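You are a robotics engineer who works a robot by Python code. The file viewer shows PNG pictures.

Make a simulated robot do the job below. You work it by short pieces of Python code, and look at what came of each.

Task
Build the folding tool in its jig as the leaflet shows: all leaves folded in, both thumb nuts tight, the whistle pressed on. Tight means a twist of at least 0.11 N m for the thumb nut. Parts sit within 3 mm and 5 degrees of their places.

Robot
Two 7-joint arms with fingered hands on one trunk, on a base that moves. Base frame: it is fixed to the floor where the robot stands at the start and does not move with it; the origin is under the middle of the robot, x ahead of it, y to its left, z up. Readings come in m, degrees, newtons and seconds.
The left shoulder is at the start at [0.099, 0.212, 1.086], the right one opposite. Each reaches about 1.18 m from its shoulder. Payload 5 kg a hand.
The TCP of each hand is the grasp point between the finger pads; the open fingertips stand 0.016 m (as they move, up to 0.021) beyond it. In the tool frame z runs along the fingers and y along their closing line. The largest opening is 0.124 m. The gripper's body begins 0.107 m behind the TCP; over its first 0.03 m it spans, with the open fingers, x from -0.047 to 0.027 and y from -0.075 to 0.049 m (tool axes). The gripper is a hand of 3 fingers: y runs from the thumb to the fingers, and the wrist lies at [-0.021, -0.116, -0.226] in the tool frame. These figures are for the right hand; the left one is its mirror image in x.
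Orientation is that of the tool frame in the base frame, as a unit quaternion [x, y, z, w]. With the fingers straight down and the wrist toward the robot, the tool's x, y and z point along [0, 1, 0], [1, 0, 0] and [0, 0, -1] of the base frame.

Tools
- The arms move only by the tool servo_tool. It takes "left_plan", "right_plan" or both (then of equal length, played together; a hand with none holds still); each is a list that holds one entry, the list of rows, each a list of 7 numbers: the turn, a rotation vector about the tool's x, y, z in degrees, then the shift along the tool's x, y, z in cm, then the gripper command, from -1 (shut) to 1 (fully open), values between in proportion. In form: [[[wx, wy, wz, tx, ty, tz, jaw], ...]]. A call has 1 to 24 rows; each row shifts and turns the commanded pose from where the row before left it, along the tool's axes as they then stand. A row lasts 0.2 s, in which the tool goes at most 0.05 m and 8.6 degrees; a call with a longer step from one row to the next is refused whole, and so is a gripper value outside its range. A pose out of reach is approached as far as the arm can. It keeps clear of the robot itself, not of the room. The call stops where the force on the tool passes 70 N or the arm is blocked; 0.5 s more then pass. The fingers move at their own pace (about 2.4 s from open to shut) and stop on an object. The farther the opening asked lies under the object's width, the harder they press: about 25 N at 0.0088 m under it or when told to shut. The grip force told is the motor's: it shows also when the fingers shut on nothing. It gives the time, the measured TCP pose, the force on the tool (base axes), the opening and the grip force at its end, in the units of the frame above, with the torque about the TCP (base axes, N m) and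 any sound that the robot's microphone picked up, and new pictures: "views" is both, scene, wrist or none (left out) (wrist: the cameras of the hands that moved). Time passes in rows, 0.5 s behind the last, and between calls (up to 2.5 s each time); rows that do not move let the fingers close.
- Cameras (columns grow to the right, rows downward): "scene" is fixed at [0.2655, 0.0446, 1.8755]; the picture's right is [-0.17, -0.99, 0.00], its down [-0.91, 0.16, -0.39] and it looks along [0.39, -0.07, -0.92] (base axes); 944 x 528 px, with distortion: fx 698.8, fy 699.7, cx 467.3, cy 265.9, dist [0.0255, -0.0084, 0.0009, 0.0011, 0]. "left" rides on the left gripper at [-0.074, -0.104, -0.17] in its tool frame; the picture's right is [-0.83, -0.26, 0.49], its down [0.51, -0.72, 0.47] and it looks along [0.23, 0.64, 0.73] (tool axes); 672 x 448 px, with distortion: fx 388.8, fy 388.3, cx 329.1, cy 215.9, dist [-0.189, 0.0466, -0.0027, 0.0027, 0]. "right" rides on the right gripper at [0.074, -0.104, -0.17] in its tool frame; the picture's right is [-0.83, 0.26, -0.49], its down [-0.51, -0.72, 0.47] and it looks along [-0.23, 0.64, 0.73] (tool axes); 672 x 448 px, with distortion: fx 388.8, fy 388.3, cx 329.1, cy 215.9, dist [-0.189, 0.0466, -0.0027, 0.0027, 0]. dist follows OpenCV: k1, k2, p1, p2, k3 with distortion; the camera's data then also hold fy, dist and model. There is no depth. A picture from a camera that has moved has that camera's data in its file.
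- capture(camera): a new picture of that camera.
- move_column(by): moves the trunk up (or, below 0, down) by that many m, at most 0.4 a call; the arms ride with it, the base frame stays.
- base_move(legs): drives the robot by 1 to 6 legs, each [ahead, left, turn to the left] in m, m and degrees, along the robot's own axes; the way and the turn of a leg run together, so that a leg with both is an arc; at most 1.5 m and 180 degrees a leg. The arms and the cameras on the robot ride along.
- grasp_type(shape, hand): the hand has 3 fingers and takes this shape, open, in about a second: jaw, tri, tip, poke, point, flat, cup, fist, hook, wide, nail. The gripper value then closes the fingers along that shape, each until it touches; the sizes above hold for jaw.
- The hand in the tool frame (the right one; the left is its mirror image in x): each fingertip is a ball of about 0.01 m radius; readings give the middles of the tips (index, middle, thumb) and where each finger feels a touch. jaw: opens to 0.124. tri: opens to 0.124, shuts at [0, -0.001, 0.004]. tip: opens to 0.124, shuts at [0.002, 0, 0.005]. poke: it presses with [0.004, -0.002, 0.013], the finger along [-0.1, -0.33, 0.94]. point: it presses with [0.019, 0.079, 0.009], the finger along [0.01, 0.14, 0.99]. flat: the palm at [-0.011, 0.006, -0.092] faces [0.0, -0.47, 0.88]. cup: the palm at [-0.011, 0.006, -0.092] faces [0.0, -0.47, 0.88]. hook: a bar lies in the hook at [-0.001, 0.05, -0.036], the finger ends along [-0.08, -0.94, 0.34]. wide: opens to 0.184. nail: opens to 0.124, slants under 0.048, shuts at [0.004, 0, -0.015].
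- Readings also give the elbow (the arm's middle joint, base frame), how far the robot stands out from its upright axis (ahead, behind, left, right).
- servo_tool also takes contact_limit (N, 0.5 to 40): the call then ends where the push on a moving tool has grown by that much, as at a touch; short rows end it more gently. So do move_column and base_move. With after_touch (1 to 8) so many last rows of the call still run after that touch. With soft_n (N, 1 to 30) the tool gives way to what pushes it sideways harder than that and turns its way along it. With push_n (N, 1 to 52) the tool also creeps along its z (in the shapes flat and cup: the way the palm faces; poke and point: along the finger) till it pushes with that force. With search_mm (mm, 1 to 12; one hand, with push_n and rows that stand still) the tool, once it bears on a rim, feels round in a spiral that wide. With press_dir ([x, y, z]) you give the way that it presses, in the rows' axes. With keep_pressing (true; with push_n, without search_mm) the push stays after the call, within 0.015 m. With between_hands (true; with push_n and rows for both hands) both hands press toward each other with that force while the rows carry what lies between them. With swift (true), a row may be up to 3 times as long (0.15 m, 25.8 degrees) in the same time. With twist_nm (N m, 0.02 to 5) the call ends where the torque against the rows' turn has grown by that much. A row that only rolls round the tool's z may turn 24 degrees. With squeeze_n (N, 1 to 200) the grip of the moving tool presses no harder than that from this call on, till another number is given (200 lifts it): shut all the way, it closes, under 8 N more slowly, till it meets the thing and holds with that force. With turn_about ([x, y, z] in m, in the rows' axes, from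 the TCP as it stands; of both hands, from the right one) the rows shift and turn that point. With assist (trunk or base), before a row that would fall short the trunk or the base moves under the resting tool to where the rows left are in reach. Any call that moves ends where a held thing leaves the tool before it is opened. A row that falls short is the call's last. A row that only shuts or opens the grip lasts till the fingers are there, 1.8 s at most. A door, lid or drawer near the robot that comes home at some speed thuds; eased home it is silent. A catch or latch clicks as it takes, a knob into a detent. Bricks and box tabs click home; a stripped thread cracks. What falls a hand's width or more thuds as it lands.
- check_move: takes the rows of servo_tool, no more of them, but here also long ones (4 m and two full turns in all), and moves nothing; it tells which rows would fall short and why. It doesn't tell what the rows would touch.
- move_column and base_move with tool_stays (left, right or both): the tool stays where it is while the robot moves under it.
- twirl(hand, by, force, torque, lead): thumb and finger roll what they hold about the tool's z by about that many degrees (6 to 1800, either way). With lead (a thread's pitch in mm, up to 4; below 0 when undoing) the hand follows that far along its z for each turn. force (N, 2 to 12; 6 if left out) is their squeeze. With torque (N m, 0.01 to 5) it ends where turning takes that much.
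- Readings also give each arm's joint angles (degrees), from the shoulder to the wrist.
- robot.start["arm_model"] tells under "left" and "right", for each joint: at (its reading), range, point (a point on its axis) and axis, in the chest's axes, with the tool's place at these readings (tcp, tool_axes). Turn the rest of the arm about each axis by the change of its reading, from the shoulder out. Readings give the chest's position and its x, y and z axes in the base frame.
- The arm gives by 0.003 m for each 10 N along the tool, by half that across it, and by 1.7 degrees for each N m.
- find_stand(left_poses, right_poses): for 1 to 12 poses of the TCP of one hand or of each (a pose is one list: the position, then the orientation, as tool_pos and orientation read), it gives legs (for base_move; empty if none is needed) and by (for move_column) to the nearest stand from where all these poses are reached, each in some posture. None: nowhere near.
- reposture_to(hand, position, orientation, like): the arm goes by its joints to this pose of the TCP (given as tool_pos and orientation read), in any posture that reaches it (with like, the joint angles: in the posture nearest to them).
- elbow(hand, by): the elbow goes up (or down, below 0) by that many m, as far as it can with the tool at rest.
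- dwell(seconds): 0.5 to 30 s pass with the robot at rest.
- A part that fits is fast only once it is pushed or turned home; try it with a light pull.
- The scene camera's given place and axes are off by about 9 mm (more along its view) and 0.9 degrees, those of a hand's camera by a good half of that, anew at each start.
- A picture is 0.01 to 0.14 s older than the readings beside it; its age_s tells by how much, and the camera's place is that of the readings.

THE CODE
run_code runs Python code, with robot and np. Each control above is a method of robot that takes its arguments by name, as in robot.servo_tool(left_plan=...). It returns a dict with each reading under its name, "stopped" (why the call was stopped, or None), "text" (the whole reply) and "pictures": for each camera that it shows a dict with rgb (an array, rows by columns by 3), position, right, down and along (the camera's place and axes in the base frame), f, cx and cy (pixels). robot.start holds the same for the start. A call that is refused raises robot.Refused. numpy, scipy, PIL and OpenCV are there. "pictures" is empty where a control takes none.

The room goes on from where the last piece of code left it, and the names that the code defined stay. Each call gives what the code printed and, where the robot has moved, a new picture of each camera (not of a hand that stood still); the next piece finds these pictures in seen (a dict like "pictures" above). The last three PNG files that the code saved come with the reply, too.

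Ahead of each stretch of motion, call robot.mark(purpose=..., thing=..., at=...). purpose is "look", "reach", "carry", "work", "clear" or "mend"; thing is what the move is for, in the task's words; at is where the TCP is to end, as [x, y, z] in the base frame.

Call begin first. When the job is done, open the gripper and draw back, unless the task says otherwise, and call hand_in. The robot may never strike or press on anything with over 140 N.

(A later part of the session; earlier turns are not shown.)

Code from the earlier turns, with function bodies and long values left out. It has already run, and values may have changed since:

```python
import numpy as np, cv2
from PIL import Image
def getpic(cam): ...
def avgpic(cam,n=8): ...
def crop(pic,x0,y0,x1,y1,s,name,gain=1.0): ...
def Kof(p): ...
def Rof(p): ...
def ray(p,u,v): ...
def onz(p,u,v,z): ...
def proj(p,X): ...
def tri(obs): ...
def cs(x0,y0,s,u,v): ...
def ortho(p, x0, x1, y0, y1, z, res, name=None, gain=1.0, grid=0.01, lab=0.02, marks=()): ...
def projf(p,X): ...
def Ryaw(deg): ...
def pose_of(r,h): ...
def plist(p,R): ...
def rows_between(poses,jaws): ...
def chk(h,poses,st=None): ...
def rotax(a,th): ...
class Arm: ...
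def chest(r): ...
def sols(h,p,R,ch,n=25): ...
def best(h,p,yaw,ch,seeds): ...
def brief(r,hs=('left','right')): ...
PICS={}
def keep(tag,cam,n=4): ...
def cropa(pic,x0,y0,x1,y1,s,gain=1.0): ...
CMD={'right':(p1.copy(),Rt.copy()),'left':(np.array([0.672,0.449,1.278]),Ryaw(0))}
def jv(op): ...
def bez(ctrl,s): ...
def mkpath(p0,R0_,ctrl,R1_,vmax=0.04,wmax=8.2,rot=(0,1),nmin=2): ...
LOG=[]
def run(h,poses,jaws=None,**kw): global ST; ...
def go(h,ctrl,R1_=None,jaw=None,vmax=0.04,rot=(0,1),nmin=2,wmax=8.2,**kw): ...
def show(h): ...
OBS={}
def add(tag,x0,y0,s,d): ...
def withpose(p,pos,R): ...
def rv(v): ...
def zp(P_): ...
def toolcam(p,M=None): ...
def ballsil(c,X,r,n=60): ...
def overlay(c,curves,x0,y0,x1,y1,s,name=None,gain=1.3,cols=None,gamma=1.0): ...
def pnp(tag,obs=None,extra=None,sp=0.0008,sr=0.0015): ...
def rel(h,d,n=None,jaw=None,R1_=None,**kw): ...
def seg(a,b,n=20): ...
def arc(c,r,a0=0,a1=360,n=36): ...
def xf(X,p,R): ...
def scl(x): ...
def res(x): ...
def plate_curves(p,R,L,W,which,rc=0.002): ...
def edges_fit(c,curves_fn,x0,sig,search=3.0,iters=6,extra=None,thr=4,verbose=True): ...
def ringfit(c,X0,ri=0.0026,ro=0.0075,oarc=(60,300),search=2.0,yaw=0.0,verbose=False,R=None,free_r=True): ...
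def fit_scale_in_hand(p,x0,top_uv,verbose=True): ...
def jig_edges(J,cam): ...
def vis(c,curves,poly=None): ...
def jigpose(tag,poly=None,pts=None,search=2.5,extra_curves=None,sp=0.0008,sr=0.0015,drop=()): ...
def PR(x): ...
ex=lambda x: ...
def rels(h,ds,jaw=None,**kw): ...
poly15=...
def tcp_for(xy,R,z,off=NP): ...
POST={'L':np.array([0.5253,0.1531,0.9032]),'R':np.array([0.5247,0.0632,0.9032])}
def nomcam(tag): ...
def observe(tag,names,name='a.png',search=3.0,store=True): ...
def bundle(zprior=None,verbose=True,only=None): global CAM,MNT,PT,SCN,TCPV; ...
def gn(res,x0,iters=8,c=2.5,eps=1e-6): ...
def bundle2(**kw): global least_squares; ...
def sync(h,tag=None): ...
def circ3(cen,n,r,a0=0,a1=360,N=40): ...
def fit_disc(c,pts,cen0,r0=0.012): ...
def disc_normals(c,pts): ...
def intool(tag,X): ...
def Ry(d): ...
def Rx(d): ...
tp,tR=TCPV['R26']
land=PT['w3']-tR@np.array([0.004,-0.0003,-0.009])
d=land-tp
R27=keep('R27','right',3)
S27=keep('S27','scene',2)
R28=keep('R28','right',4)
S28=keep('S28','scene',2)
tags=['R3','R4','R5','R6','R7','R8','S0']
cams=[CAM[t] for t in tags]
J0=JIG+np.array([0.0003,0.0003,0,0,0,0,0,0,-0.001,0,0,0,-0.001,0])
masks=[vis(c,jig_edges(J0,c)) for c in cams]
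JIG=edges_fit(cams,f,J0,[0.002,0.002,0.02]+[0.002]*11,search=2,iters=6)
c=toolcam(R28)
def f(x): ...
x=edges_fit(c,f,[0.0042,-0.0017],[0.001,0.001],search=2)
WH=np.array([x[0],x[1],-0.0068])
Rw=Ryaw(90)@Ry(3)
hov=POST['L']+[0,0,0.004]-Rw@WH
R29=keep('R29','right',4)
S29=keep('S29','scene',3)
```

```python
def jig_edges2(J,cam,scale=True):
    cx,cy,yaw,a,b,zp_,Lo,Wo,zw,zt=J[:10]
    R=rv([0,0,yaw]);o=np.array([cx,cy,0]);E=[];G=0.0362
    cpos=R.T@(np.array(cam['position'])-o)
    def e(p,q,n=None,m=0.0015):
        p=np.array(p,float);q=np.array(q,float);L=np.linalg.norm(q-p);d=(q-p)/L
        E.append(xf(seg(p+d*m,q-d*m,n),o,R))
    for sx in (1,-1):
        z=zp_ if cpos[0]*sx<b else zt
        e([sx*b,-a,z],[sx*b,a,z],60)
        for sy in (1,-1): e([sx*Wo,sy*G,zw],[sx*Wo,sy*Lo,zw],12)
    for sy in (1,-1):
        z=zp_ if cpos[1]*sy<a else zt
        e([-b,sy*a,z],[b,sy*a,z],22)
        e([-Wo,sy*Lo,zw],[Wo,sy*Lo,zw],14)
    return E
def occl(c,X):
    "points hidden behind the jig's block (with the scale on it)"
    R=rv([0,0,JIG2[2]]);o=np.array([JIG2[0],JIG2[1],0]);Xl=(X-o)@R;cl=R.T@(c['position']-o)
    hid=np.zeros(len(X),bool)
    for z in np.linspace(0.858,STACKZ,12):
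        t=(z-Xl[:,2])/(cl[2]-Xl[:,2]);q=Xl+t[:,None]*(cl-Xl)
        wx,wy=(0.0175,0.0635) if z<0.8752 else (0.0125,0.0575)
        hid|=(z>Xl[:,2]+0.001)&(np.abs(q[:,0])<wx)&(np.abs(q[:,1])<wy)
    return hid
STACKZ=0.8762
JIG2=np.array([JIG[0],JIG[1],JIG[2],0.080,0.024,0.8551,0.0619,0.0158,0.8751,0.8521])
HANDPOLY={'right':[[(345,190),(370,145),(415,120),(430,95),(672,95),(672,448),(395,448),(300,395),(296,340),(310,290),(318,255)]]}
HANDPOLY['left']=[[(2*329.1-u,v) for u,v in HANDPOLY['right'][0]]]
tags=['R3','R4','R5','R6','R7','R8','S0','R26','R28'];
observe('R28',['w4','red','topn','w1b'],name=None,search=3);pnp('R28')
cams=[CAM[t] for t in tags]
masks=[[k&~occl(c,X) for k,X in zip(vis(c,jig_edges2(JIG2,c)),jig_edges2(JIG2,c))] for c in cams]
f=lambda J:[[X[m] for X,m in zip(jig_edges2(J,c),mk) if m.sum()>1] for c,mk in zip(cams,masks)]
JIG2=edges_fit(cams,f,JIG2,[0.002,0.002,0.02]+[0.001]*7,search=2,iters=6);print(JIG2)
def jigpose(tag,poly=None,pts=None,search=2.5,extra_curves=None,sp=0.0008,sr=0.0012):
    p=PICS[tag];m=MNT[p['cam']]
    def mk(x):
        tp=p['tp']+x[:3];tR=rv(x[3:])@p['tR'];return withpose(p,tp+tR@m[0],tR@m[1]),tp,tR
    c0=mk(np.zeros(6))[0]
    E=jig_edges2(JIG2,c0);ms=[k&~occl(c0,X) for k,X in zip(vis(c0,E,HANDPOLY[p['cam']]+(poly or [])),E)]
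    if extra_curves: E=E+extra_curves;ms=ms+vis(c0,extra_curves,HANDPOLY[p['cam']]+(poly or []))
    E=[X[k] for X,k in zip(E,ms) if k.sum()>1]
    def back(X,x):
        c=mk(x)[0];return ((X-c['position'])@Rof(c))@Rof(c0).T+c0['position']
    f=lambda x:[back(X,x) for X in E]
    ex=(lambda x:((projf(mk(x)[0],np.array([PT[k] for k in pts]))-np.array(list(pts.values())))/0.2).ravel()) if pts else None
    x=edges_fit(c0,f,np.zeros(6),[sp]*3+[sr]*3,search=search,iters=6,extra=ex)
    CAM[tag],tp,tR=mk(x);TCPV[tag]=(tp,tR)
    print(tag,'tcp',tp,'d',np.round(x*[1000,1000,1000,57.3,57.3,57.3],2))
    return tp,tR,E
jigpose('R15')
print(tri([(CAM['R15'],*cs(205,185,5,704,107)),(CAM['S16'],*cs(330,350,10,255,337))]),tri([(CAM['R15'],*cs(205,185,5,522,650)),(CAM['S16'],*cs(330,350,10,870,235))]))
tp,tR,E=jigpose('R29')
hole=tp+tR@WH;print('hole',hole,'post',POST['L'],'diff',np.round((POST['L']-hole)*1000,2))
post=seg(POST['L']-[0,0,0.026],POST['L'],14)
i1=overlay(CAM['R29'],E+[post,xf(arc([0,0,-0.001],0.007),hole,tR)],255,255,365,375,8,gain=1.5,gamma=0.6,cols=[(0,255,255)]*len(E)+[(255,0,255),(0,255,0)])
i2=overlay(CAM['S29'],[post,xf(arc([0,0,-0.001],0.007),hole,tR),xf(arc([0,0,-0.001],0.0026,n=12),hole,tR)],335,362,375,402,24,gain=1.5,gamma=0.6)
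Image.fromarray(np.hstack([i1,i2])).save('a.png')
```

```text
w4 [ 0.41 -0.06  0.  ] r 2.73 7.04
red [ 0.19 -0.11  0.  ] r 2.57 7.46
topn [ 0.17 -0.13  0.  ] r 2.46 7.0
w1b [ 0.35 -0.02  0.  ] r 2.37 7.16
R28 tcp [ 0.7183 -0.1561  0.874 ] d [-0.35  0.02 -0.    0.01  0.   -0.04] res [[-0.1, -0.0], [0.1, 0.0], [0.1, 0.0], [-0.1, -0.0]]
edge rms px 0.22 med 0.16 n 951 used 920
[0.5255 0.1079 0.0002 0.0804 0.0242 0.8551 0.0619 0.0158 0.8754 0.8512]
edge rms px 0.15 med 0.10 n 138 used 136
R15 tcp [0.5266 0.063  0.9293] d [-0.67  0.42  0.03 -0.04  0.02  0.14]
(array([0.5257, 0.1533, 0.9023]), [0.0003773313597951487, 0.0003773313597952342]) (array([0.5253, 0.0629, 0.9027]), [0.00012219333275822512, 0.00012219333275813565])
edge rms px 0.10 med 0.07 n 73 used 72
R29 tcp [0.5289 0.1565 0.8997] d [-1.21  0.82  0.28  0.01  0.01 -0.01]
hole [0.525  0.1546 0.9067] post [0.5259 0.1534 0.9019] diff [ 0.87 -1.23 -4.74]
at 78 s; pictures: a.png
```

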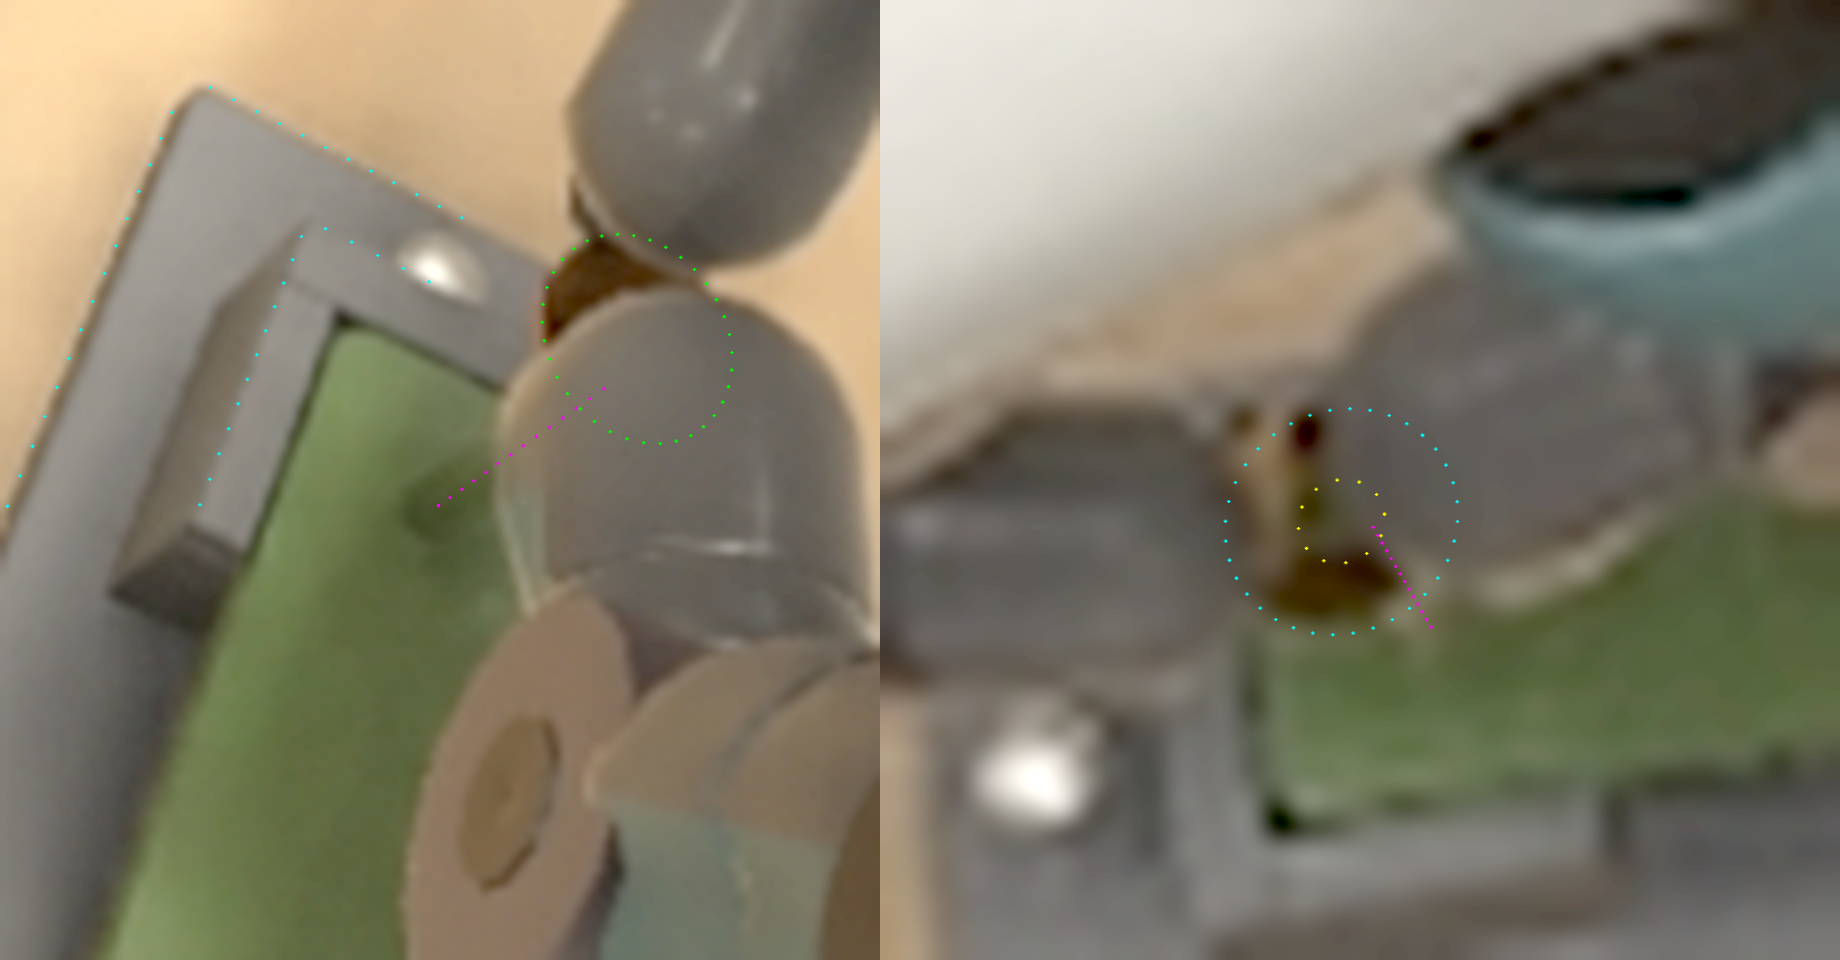

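```python
POST['L']=np.array([0.5257,0.1533,0.9022]);POST['R']=np.array([0.5253,0.0631,0.9024])
dx,dy=0.0006,-0.0014
rels('right',[[dx*0.7,dy*0.7,-0.001],[dx,dy,-0.0025],[dx,dy,-0.004],[dx,dy,-0.0055],[dx,dy,-0.007],[dx,dy,-0.0085],[dx,dy,-0.0098]],contact_limit=2)
show('right')
R30=keep('R30','right',3);S30=keep('S30','scene',3);CAM['S30']=withpose(S30,*SCN)
tp,tR,E=jigpose('R30')
hole=tp+tR@WH;print('diff',np.round((POST['L']-hole)*1000,2))
i1=overlay(CAM['R30'],[post,xf(arc([0,0,-0.001],0.007),hole,tR)],275,255,365,345,10,gain=1.5,gamma=0.6)
i2=overlay(CAM['S30'],[],335,362,375,392,30,gain=1.5,gamma=0.6)
Image.fromarray(np.hstack([i1,i2])).save('a.png')
```

```text
!! stopped in row 5 (right hand): the force on the tool changed by as much as was asked; the commanded pose now lies on the row's line, as far along as the tool got []
t 79.4 right [0.5316 0.153  0.8946] -cmd mm [ 1.3 -0.9  5.5] ypr [89.65 -0.11  2.86] F [-0.8, 0.1, 0.0] T [0.03, -0.02, 0.01] open 0.0037 grip 5.2
   q [105.4, 36.1, -77.2, 105.2, 96.0, -63.4, -24.8] elbow [0.361, -0.3536, 1.0754] tips [[0.0059, 0.011, -0.0134], [-0.0119, -0.0036, -0.0679], [0.0037, -0.0141, -0.0166]]
    ['right_touch: [[0.0023, 0.0031, -0.0068], -, [0.0046, -0.0084, -0.0065]]', "right joints allow a turn about the tool's z of: [180.0, -160.0]", "stopped in row 5 (right hand): the force on the tool changed by as much as was asked; the commanded pose now lies on the row's line, as far along as the tool got"]
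edge rms px 0.13 med 0.09 n 74 used 58
R30 tcp [0.5308 0.1534 0.8949] d [-0.82  0.43  0.33 -0.01  0.01  0.06]
diff [-1.21  1.81  0.27]
at 79 s; pictures: scene, right
```

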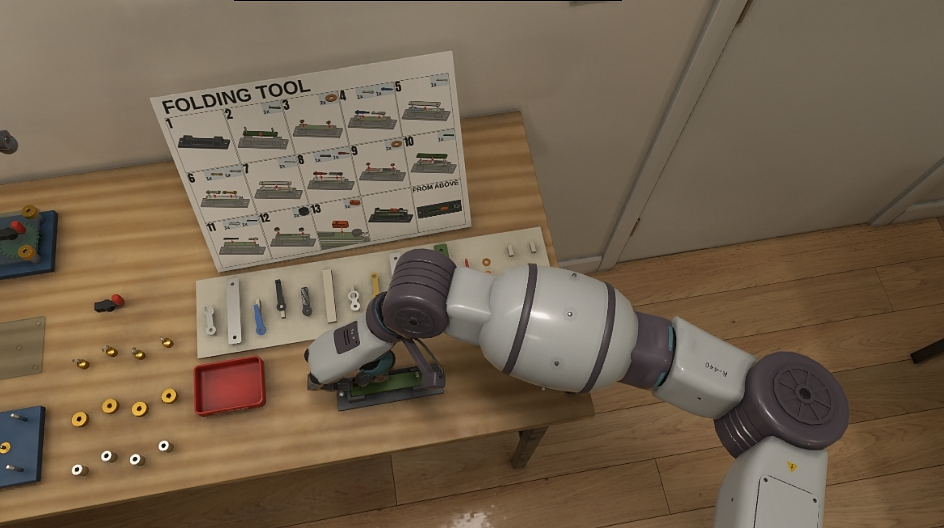

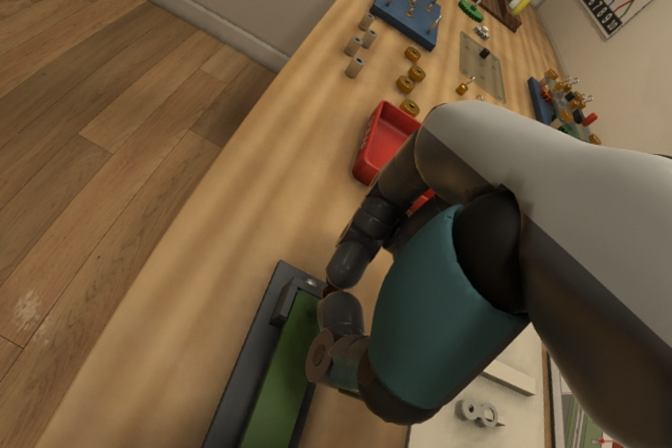

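```python
Image.fromarray(np.hstack([i1,i2])).save('r30.png')
for h,c_,m_,s in LOG: print(np.round(c_[0]*1000,1),np.round((m_[0]-c_[0])*1000,1),'STOP' if s else '')
for t in ['R5','R6','R7','R8','R9','R15','R16','R17','R18','R19','R20','R21','R26','R27','R28','R29','R30']: print(t,np.round(TCPV[t][0]*1000,1))
```

```text
[692. 196. 885.] [-1.5 -1.5  0.9] 
[690.  183.5 905. ] [-0.7  0.6  1.7] 
[690.  183.5 905. ] [-0.7  0.7  1.9] 
[691.3 180.3 885.1] [ 0.4 -0.6  0.3] 
[691.3 181.7 873.8] [-0.5 -0.2 -0.5] 
[691.3 182.5 873.8] [-0.8 -0.7  1.2] 
[691.3 181.5 899.8] [ 0.2  0.9 -0.1] 
[642.3 145.5 905.2] [0.3 1.1 0.1] 
[641.8 154.1 883.8] [-2.  -0.  -0.2] 
[641.8 154.1 883.8] [-2.1 -0.1 -0.2] 
[641.8 167.7 922.2] [1.4 1.  0.3] 
[526.3  61.7 921. ] [-0.6  1.1  0. ] 
[528.3  60.5 909. ] [-0.7  0.1  0.2] 
[526.8  61.9 900.3] [-0.5  0.2  0.5] 
[526.8  61.9 928.3] [0.5 0.7 1. ] 
[723.6 -76.4 876. ] [ 0.7 -1.5  1.3] 
[722.8 -76.  848. ] [ 0.4 -0.6  2.6] STOP
[724.5 -76.8 850.7] [-0.6  0.8 -0.9] 
[724.5 -76.8 850.7] [ 0.4  0.3 -0.7] 
[724.9 -76.5 866. ] [-0.4  0.6 -2.6] 
[712.8 -78.1 856.7] [-0.4 -0.5  1.6] 
[713.2 -77.4 848.2] [ 0.9 -1.2  0.7] 
[713.2 -77.4 848.2] [ 0.6 -0.9  0.5] 
[713.2 -77.4 848.2] [ 2.1 -0.3  1.2] 
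[715.3 -77.7 863.4] [ -3.2  -0.5 -11.7] STOP
[712.1 -78.2 868.7] [ 0.  -1.1  0.1] 
[ 716.2 -155.7  872. ] [-1.  -0.7 -0.3] 
[ 716.9 -155.5  855.5] [0.9 0.2 0. ] 
[ 716.9 -155.5  855.5] [ 0.6 -0.3  0.9] 
[ 716.9 -155.5  874.5] [ 1.7 -0.6 -0.5] 
[529.7 155.3 898.9] [0.4 0.4 0.5] 
[530.3 153.9 889.1] [ 1.3 -0.9  5.5] STOP
R5 [689.7 183.9 906.7]
R6 [691.3 179.6 885.5]
R7 [691.4 181.9 875. ]
R8 [691.6 181.8 899.5]
R9 [642.7 146.8 905. ]
R15 [526.6  63.  929.3]
R16 [724.1 -77.7 877.4]
R17 [722.9 -76.5 850.7]
R18 [724.1 -76.8 849.4]
R19 [723.7 -75.6 863.3]
R20 [712.5 -78.9 858.8]
R21 [714.1 -78.6 849.3]
R26 [ 715.1 -156.3  871.6]
R27 [ 717.2 -155.2  856.5]
R28 [ 718.3 -156.1  874. ]
R29 [528.9 156.5 899.7]
R30 [530.8 153.4 894.9]
at 79 s; pictures: none, as the robot has not moved
```

View /workdir/runs/start0/r30.png

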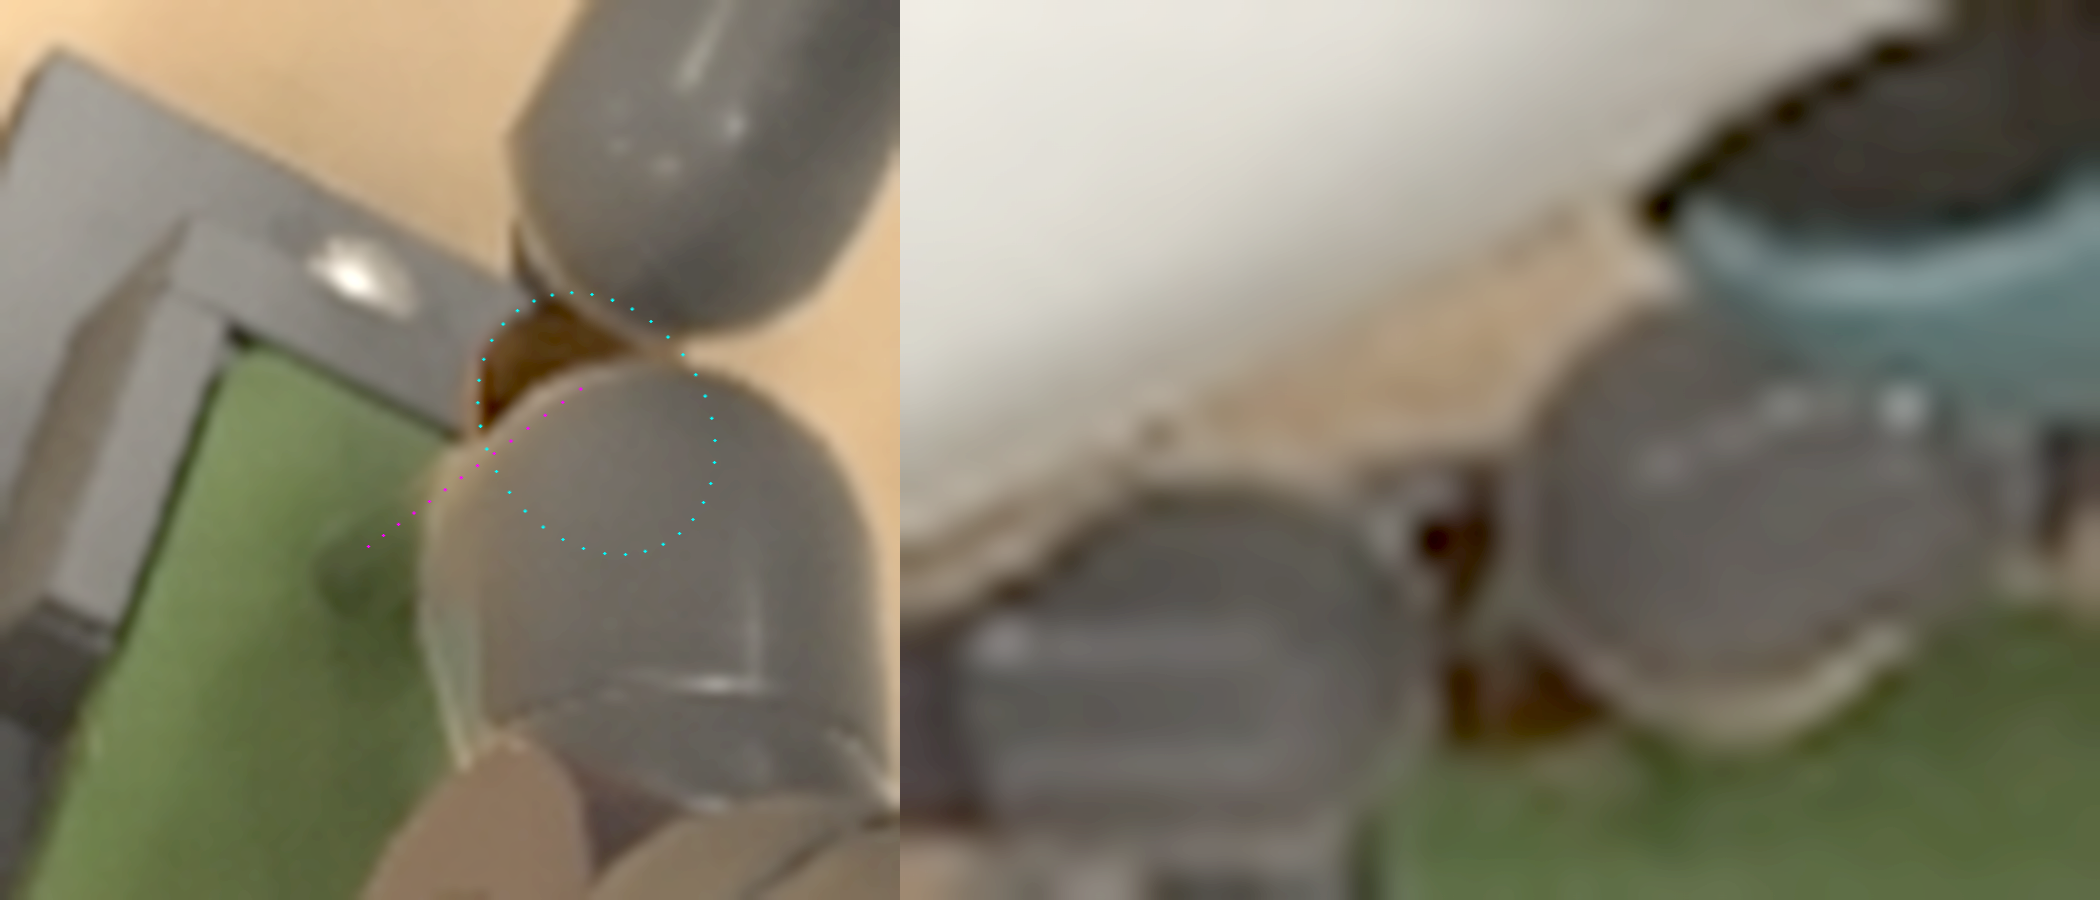

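```python
ims=[]
for t in ('R29','R30'):
    tp,tR,E=jigpose(t,search=4.5)
    ims.append(overlay(CAM[t],E+[post,arc(POST['L']-[0,0,0.026],0.0021,n=14)],255,252,345,345,10,gain=1.5,gamma=0.6,cols=[(0,255,255)]*len(E)+[(255,0,255),(255,255,0)]))
Image.fromarray(np.hstack(ims)).save('a.png')
```

```text
edge rms px 0.10 med 0.07 n 73 used 72
R29 tcp [0.5289 0.1565 0.8997] d [-1.21  0.82  0.28  0.01  0.01 -0.01]
edge rms px 0.11 med 0.09 n 74 used 74
R30 tcp [0.5307 0.1548 0.8955] d [-0.92  1.77  0.95  0.    0.01  0.06]
at 79 s; pictures: a.png
```

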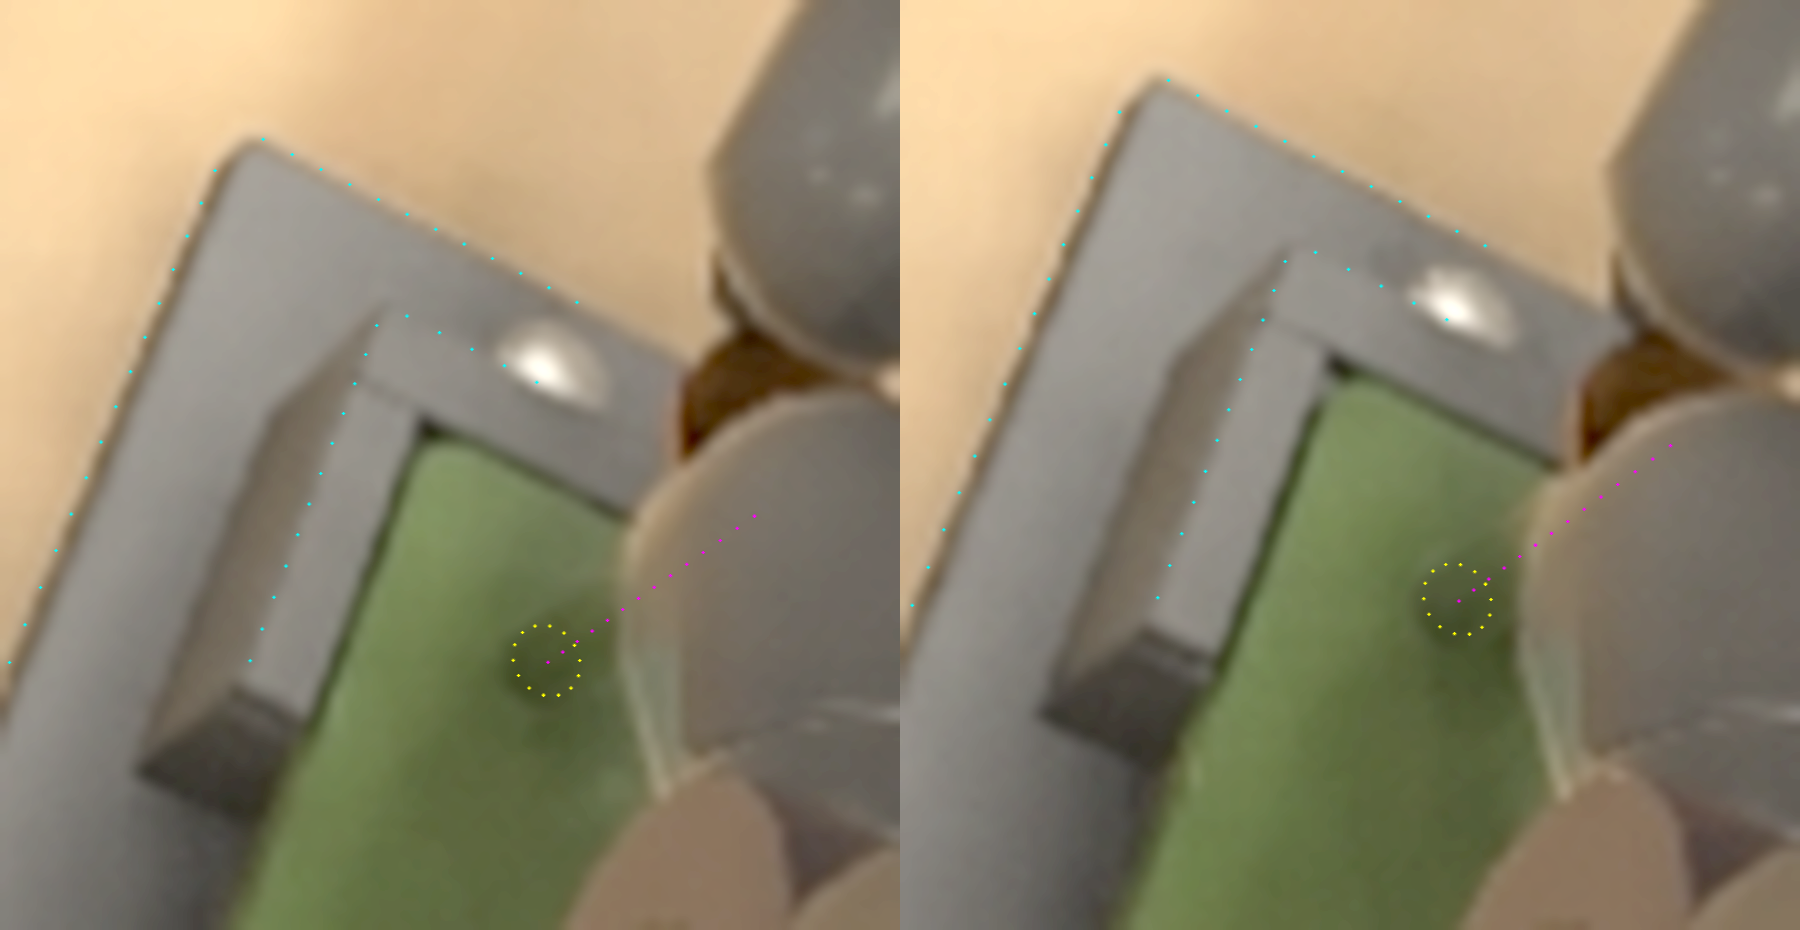

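```python
sync('right','R30')
dx,dy=-0.0012,0.0002
rels('right',[[dx*0.6,dy,0.0006],[dx,dy,0.0005],[dx,dy,-0.0005],[dx,dy,-0.0016],[dx,dy,-0.0028],[dx,dy,-0.004],[dx,dy,-0.005]],contact_limit=2.5)
show('right')
R31=keep('R31','right',3);S31=keep('S31','scene',3);CAM['S31']=withpose(S31,*SCN)
tp,tR,E=jigpose('R31',search=4.5)
hole=tp+tR@WH;print('diff',np.round((POST['L']-hole)*1000,2))
i1=overlay(CAM['R31'],[post,xf(arc([0,0,-0.001],0.007),hole,tR)],275,255,365,345,10,gain=1.5,gamma=0.6)
i2=overlay(CAM['S31'],[],340,362,370,392,30,gain=1.5,gamma=0.6)
Image.fromarray(np.hstack([i1,i2])).save('a.png')
```

```text
t 81.3 right [0.5296 0.1538 0.8918] -cmd mm [ 0.1 -1.2  1.3] ypr [89.65 -0.11  2.86] F [-1.4, -0.4, -0.5] T [-0.03, -0.01, 0.0] open 0.0036 grip 4.7
   q [104.9, 36.1, -77.3, 105.4, 95.5, -63.1, -24.8] elbow [0.36, -0.3544, 1.0749] tips [[0.0059, 0.011, -0.0134], [-0.0119, -0.0036, -0.0679], [0.0037, -0.0141, -0.0166]]
    ['right_touch: [[0.0028, 0.0036, -0.0072], -, [0.0047, -0.0079, -0.0071]]', "right joints allow a turn about the tool's z of: [200.0, -160.0]"]
edge rms px 0.12 med 0.07 n 70 used 69
R31 tcp [0.5286 0.1544 0.8919] d [-0.98  0.57  0.15 -0.    0.    0.06]
diff [0.96 0.88 3.25]
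at 81 s; pictures: scene, right, a.png
```

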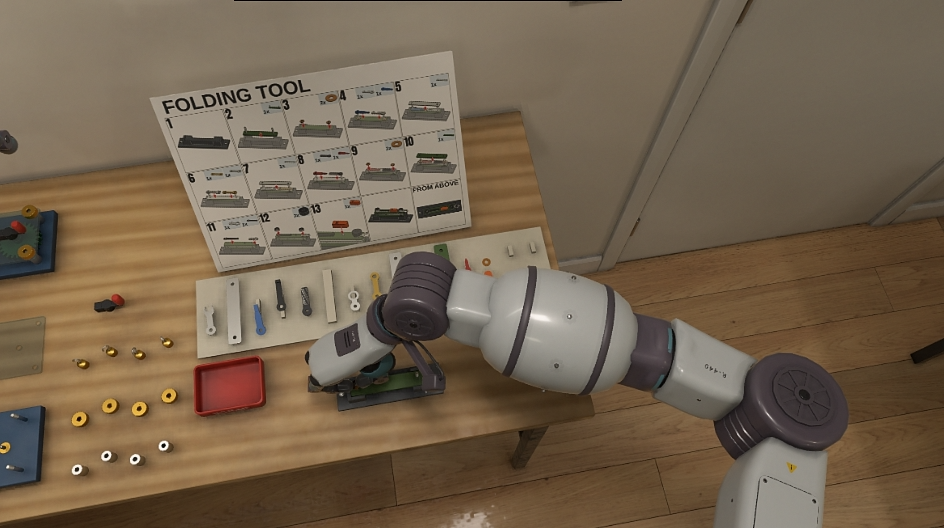

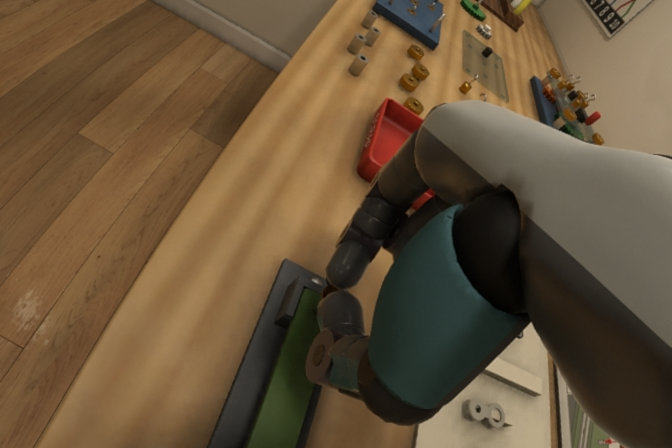

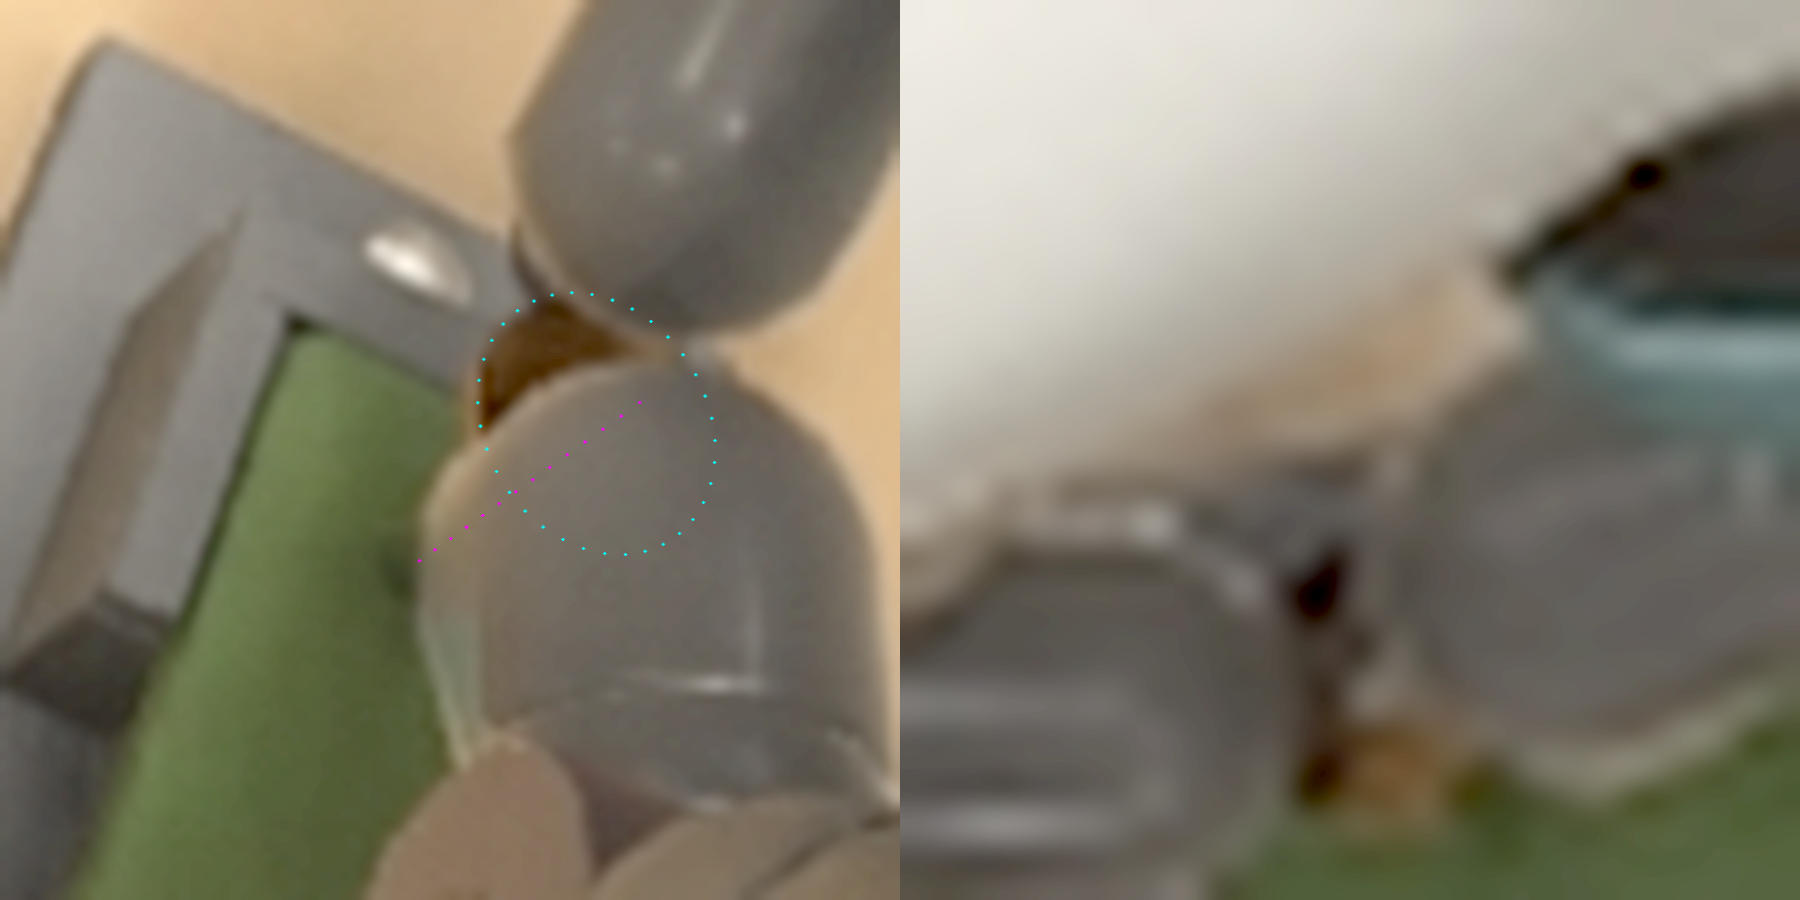

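```python
p0,R0_=CMD['right']
ds=[[0.0004,0.0003,-0.0012],[0.0005,0.0004,-0.002],[0.0005,0.0004,-0.002],[0.0005,0.0004,-0.002],[0.0005,0.0004,-0.002]]
run('right',[(p0,R0_)]+[(p0+np.array(d),R0_) for d in ds],[-1,-1,jv(0.019),jv(0.019),jv(0.019)],contact_limit=3)
show('right')
robot.mark(purpose='clear',thing='washer',at=[0.529,0.155,0.91])
rels('right',[[0,0,0.002],[0,0,0.008],[0,0,0.016],[0,0,0.021]],jv(0.019))
R32=keep('R32','right',3);S32=keep('S32','scene',2)
Image.fromarray(np.hstack([cropa(R32,255,255,365,365,8,1.8),cropa(S32,335,362,375,402,22,1.6)])).save('a.png')
```

```text
t 83.5 right [0.5301 0.1545 0.8897] -cmd mm [ 0.1 -0.9  1.2] ypr [89.65 -0.11  2.86] F [0.6, 0.8, -0.6] T [-0.04, 0.0, 0.02] open 0.0188 grip 0.1
   q [104.8, 36.1, -77.3, 105.3, 95.5, -63.1, -25.0] elbow [0.357, -0.3533, 1.0722] tips [[0.0053, 0.0198, -0.0135], [-0.0124, -0.0049, -0.0568], [0.0013, -0.0193, -0.017]]
    ['left_mean force: [-0.21, 0.44, -0.01]', 'right_mean force: [0.09, -0.36, -0.1]', "right joints allow a turn about the tool's z of: [200.0, -160.0]"]
at 85 s; pictures: scene, right, a.png
```

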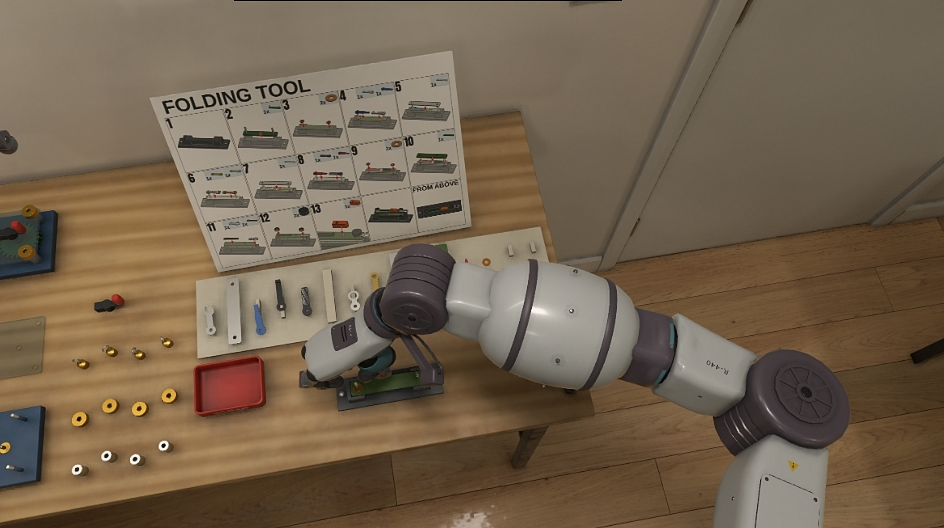

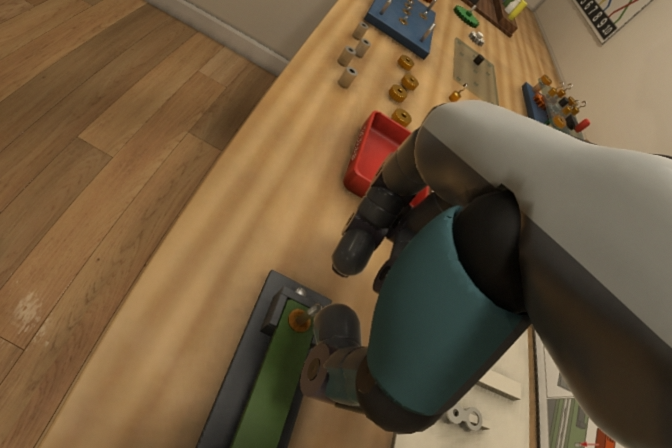

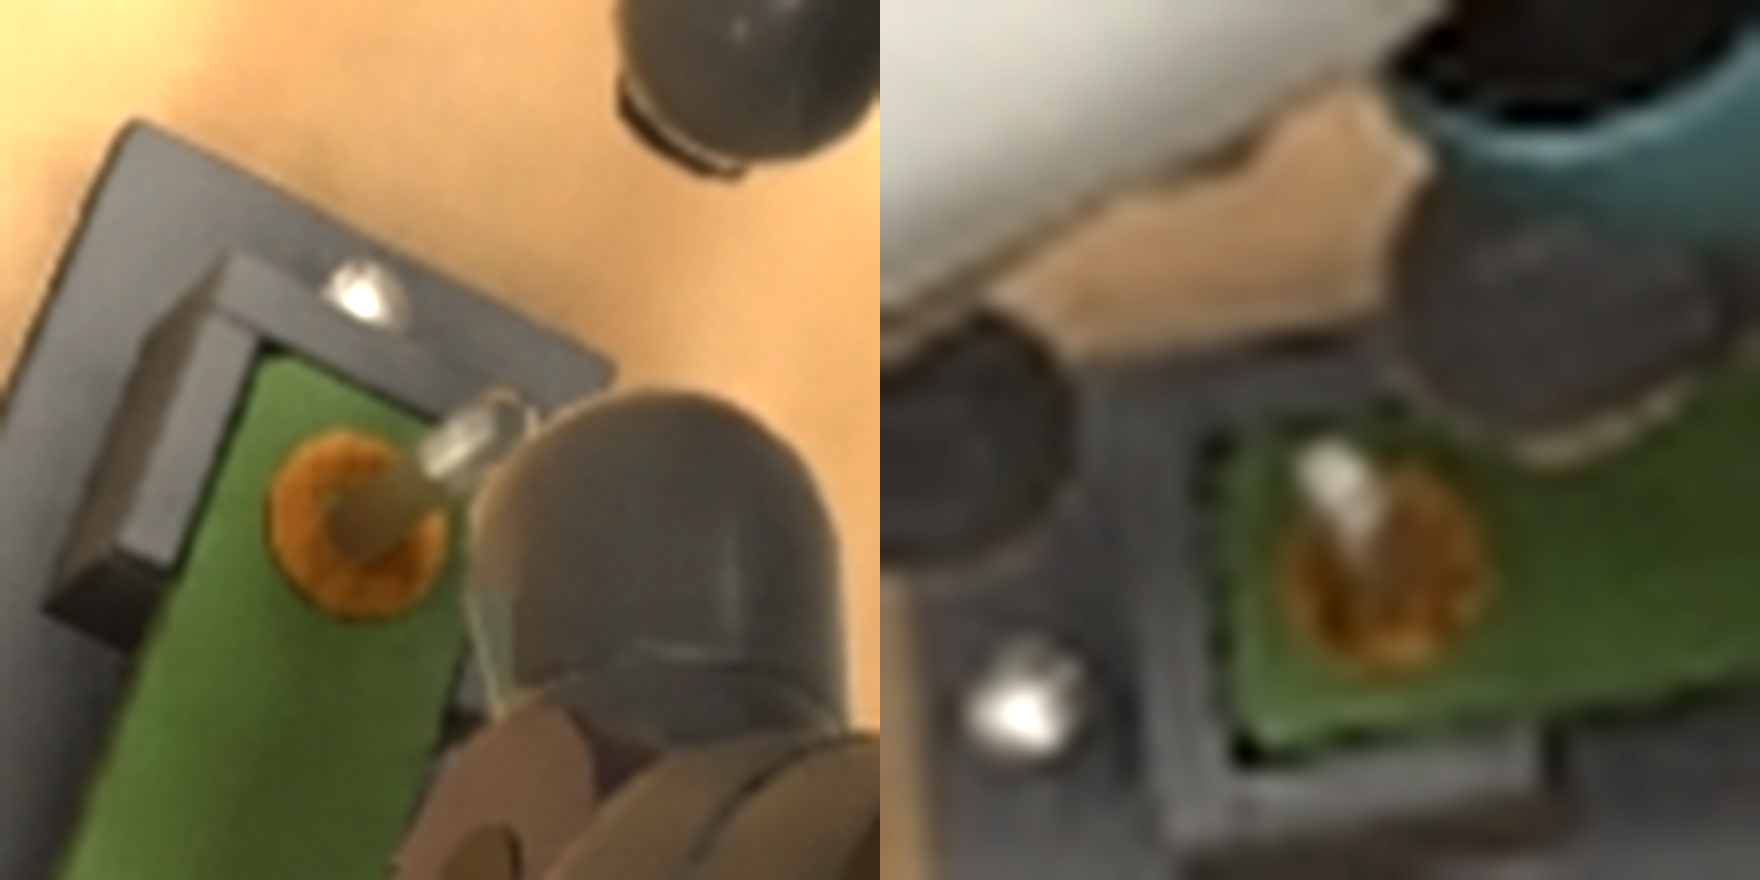

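```python
sync('right')
Rw=Ryaw(90)@Ry(3);WG=np.array([0.004,-0.0005,-0.0085])
land=PT['w4']-Rw@WG
robot.mark(purpose='reach',thing='washer',at=[float(v) for v in land])
p0=CMD['right'][0]
go('right',[p0+[0.02,-0.03,0.03],land+[-0.01,0.03,0.07],land+[0,0,0.03],land+[0,0,0.012]],Rw,jv(0.018),vmax=0.04)
show('right')
R33=keep('R33','right',3)
observe('R33',['red','topn'],name=None,search=4)
c=nomcam('R33');X0=PT['w4']
def f(x): return [arc([x[0],x[1],X0[2]],0.007,30,190,30),arc([x[0],x[1],X0[2]],0.0026,40,170,10)]
x=edges_fit(c,f,X0[:2],[0.003,0.003],search=3.5);OBS[('R33','w4')]=tuple(projf(c,[x[0],x[1],X0[2]])[0])
tp,tR=pnp('R33');print(intool('R33',PT['w4']))
overlay(c,f(x),280,240,390,360,8,'a.png');
```

```text
t 87.8 right [ 0.6578 -0.1551  0.8661] -cmd mm [-3.2 -0.1 -1.9] ypr [89.65 -0.22  2.86] F [0.3, -0.5, 0.0] T [0.01, 0.02, 0.0] open 0.0188 grip 0.0
   q [101.4, 50.2, -69.6, 80.4, 111.2, -77.9, -64.0] elbow [0.2837, -0.4431, 1.0786] tips [[0.0053, 0.0198, -0.0135], [-0.0124, -0.0049, -0.0568], [0.0013, -0.0193, -0.017]]
    ["right joints allow a turn about the tool's z of: [220.0, -120.0]"]
red [-1.12 -3.31  0.  ] r 2.68 7.46
topn [ 0.79 -0.69  0.  ] r 2.52 7.0
edge rms px 0.21 med 0.12 n 40 used 38
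R33 tcp [ 0.6571 -0.1549  0.8669] d [-0.75  0.24  0.81  0.02 -0.03  0.01] res [[2.1, -0.8], [-0.5, 0.4], [-0.2, 0.1]]
[-0.0005 -0.0007  0.0022]
at 88 s; pictures: scene, right, a.png
```

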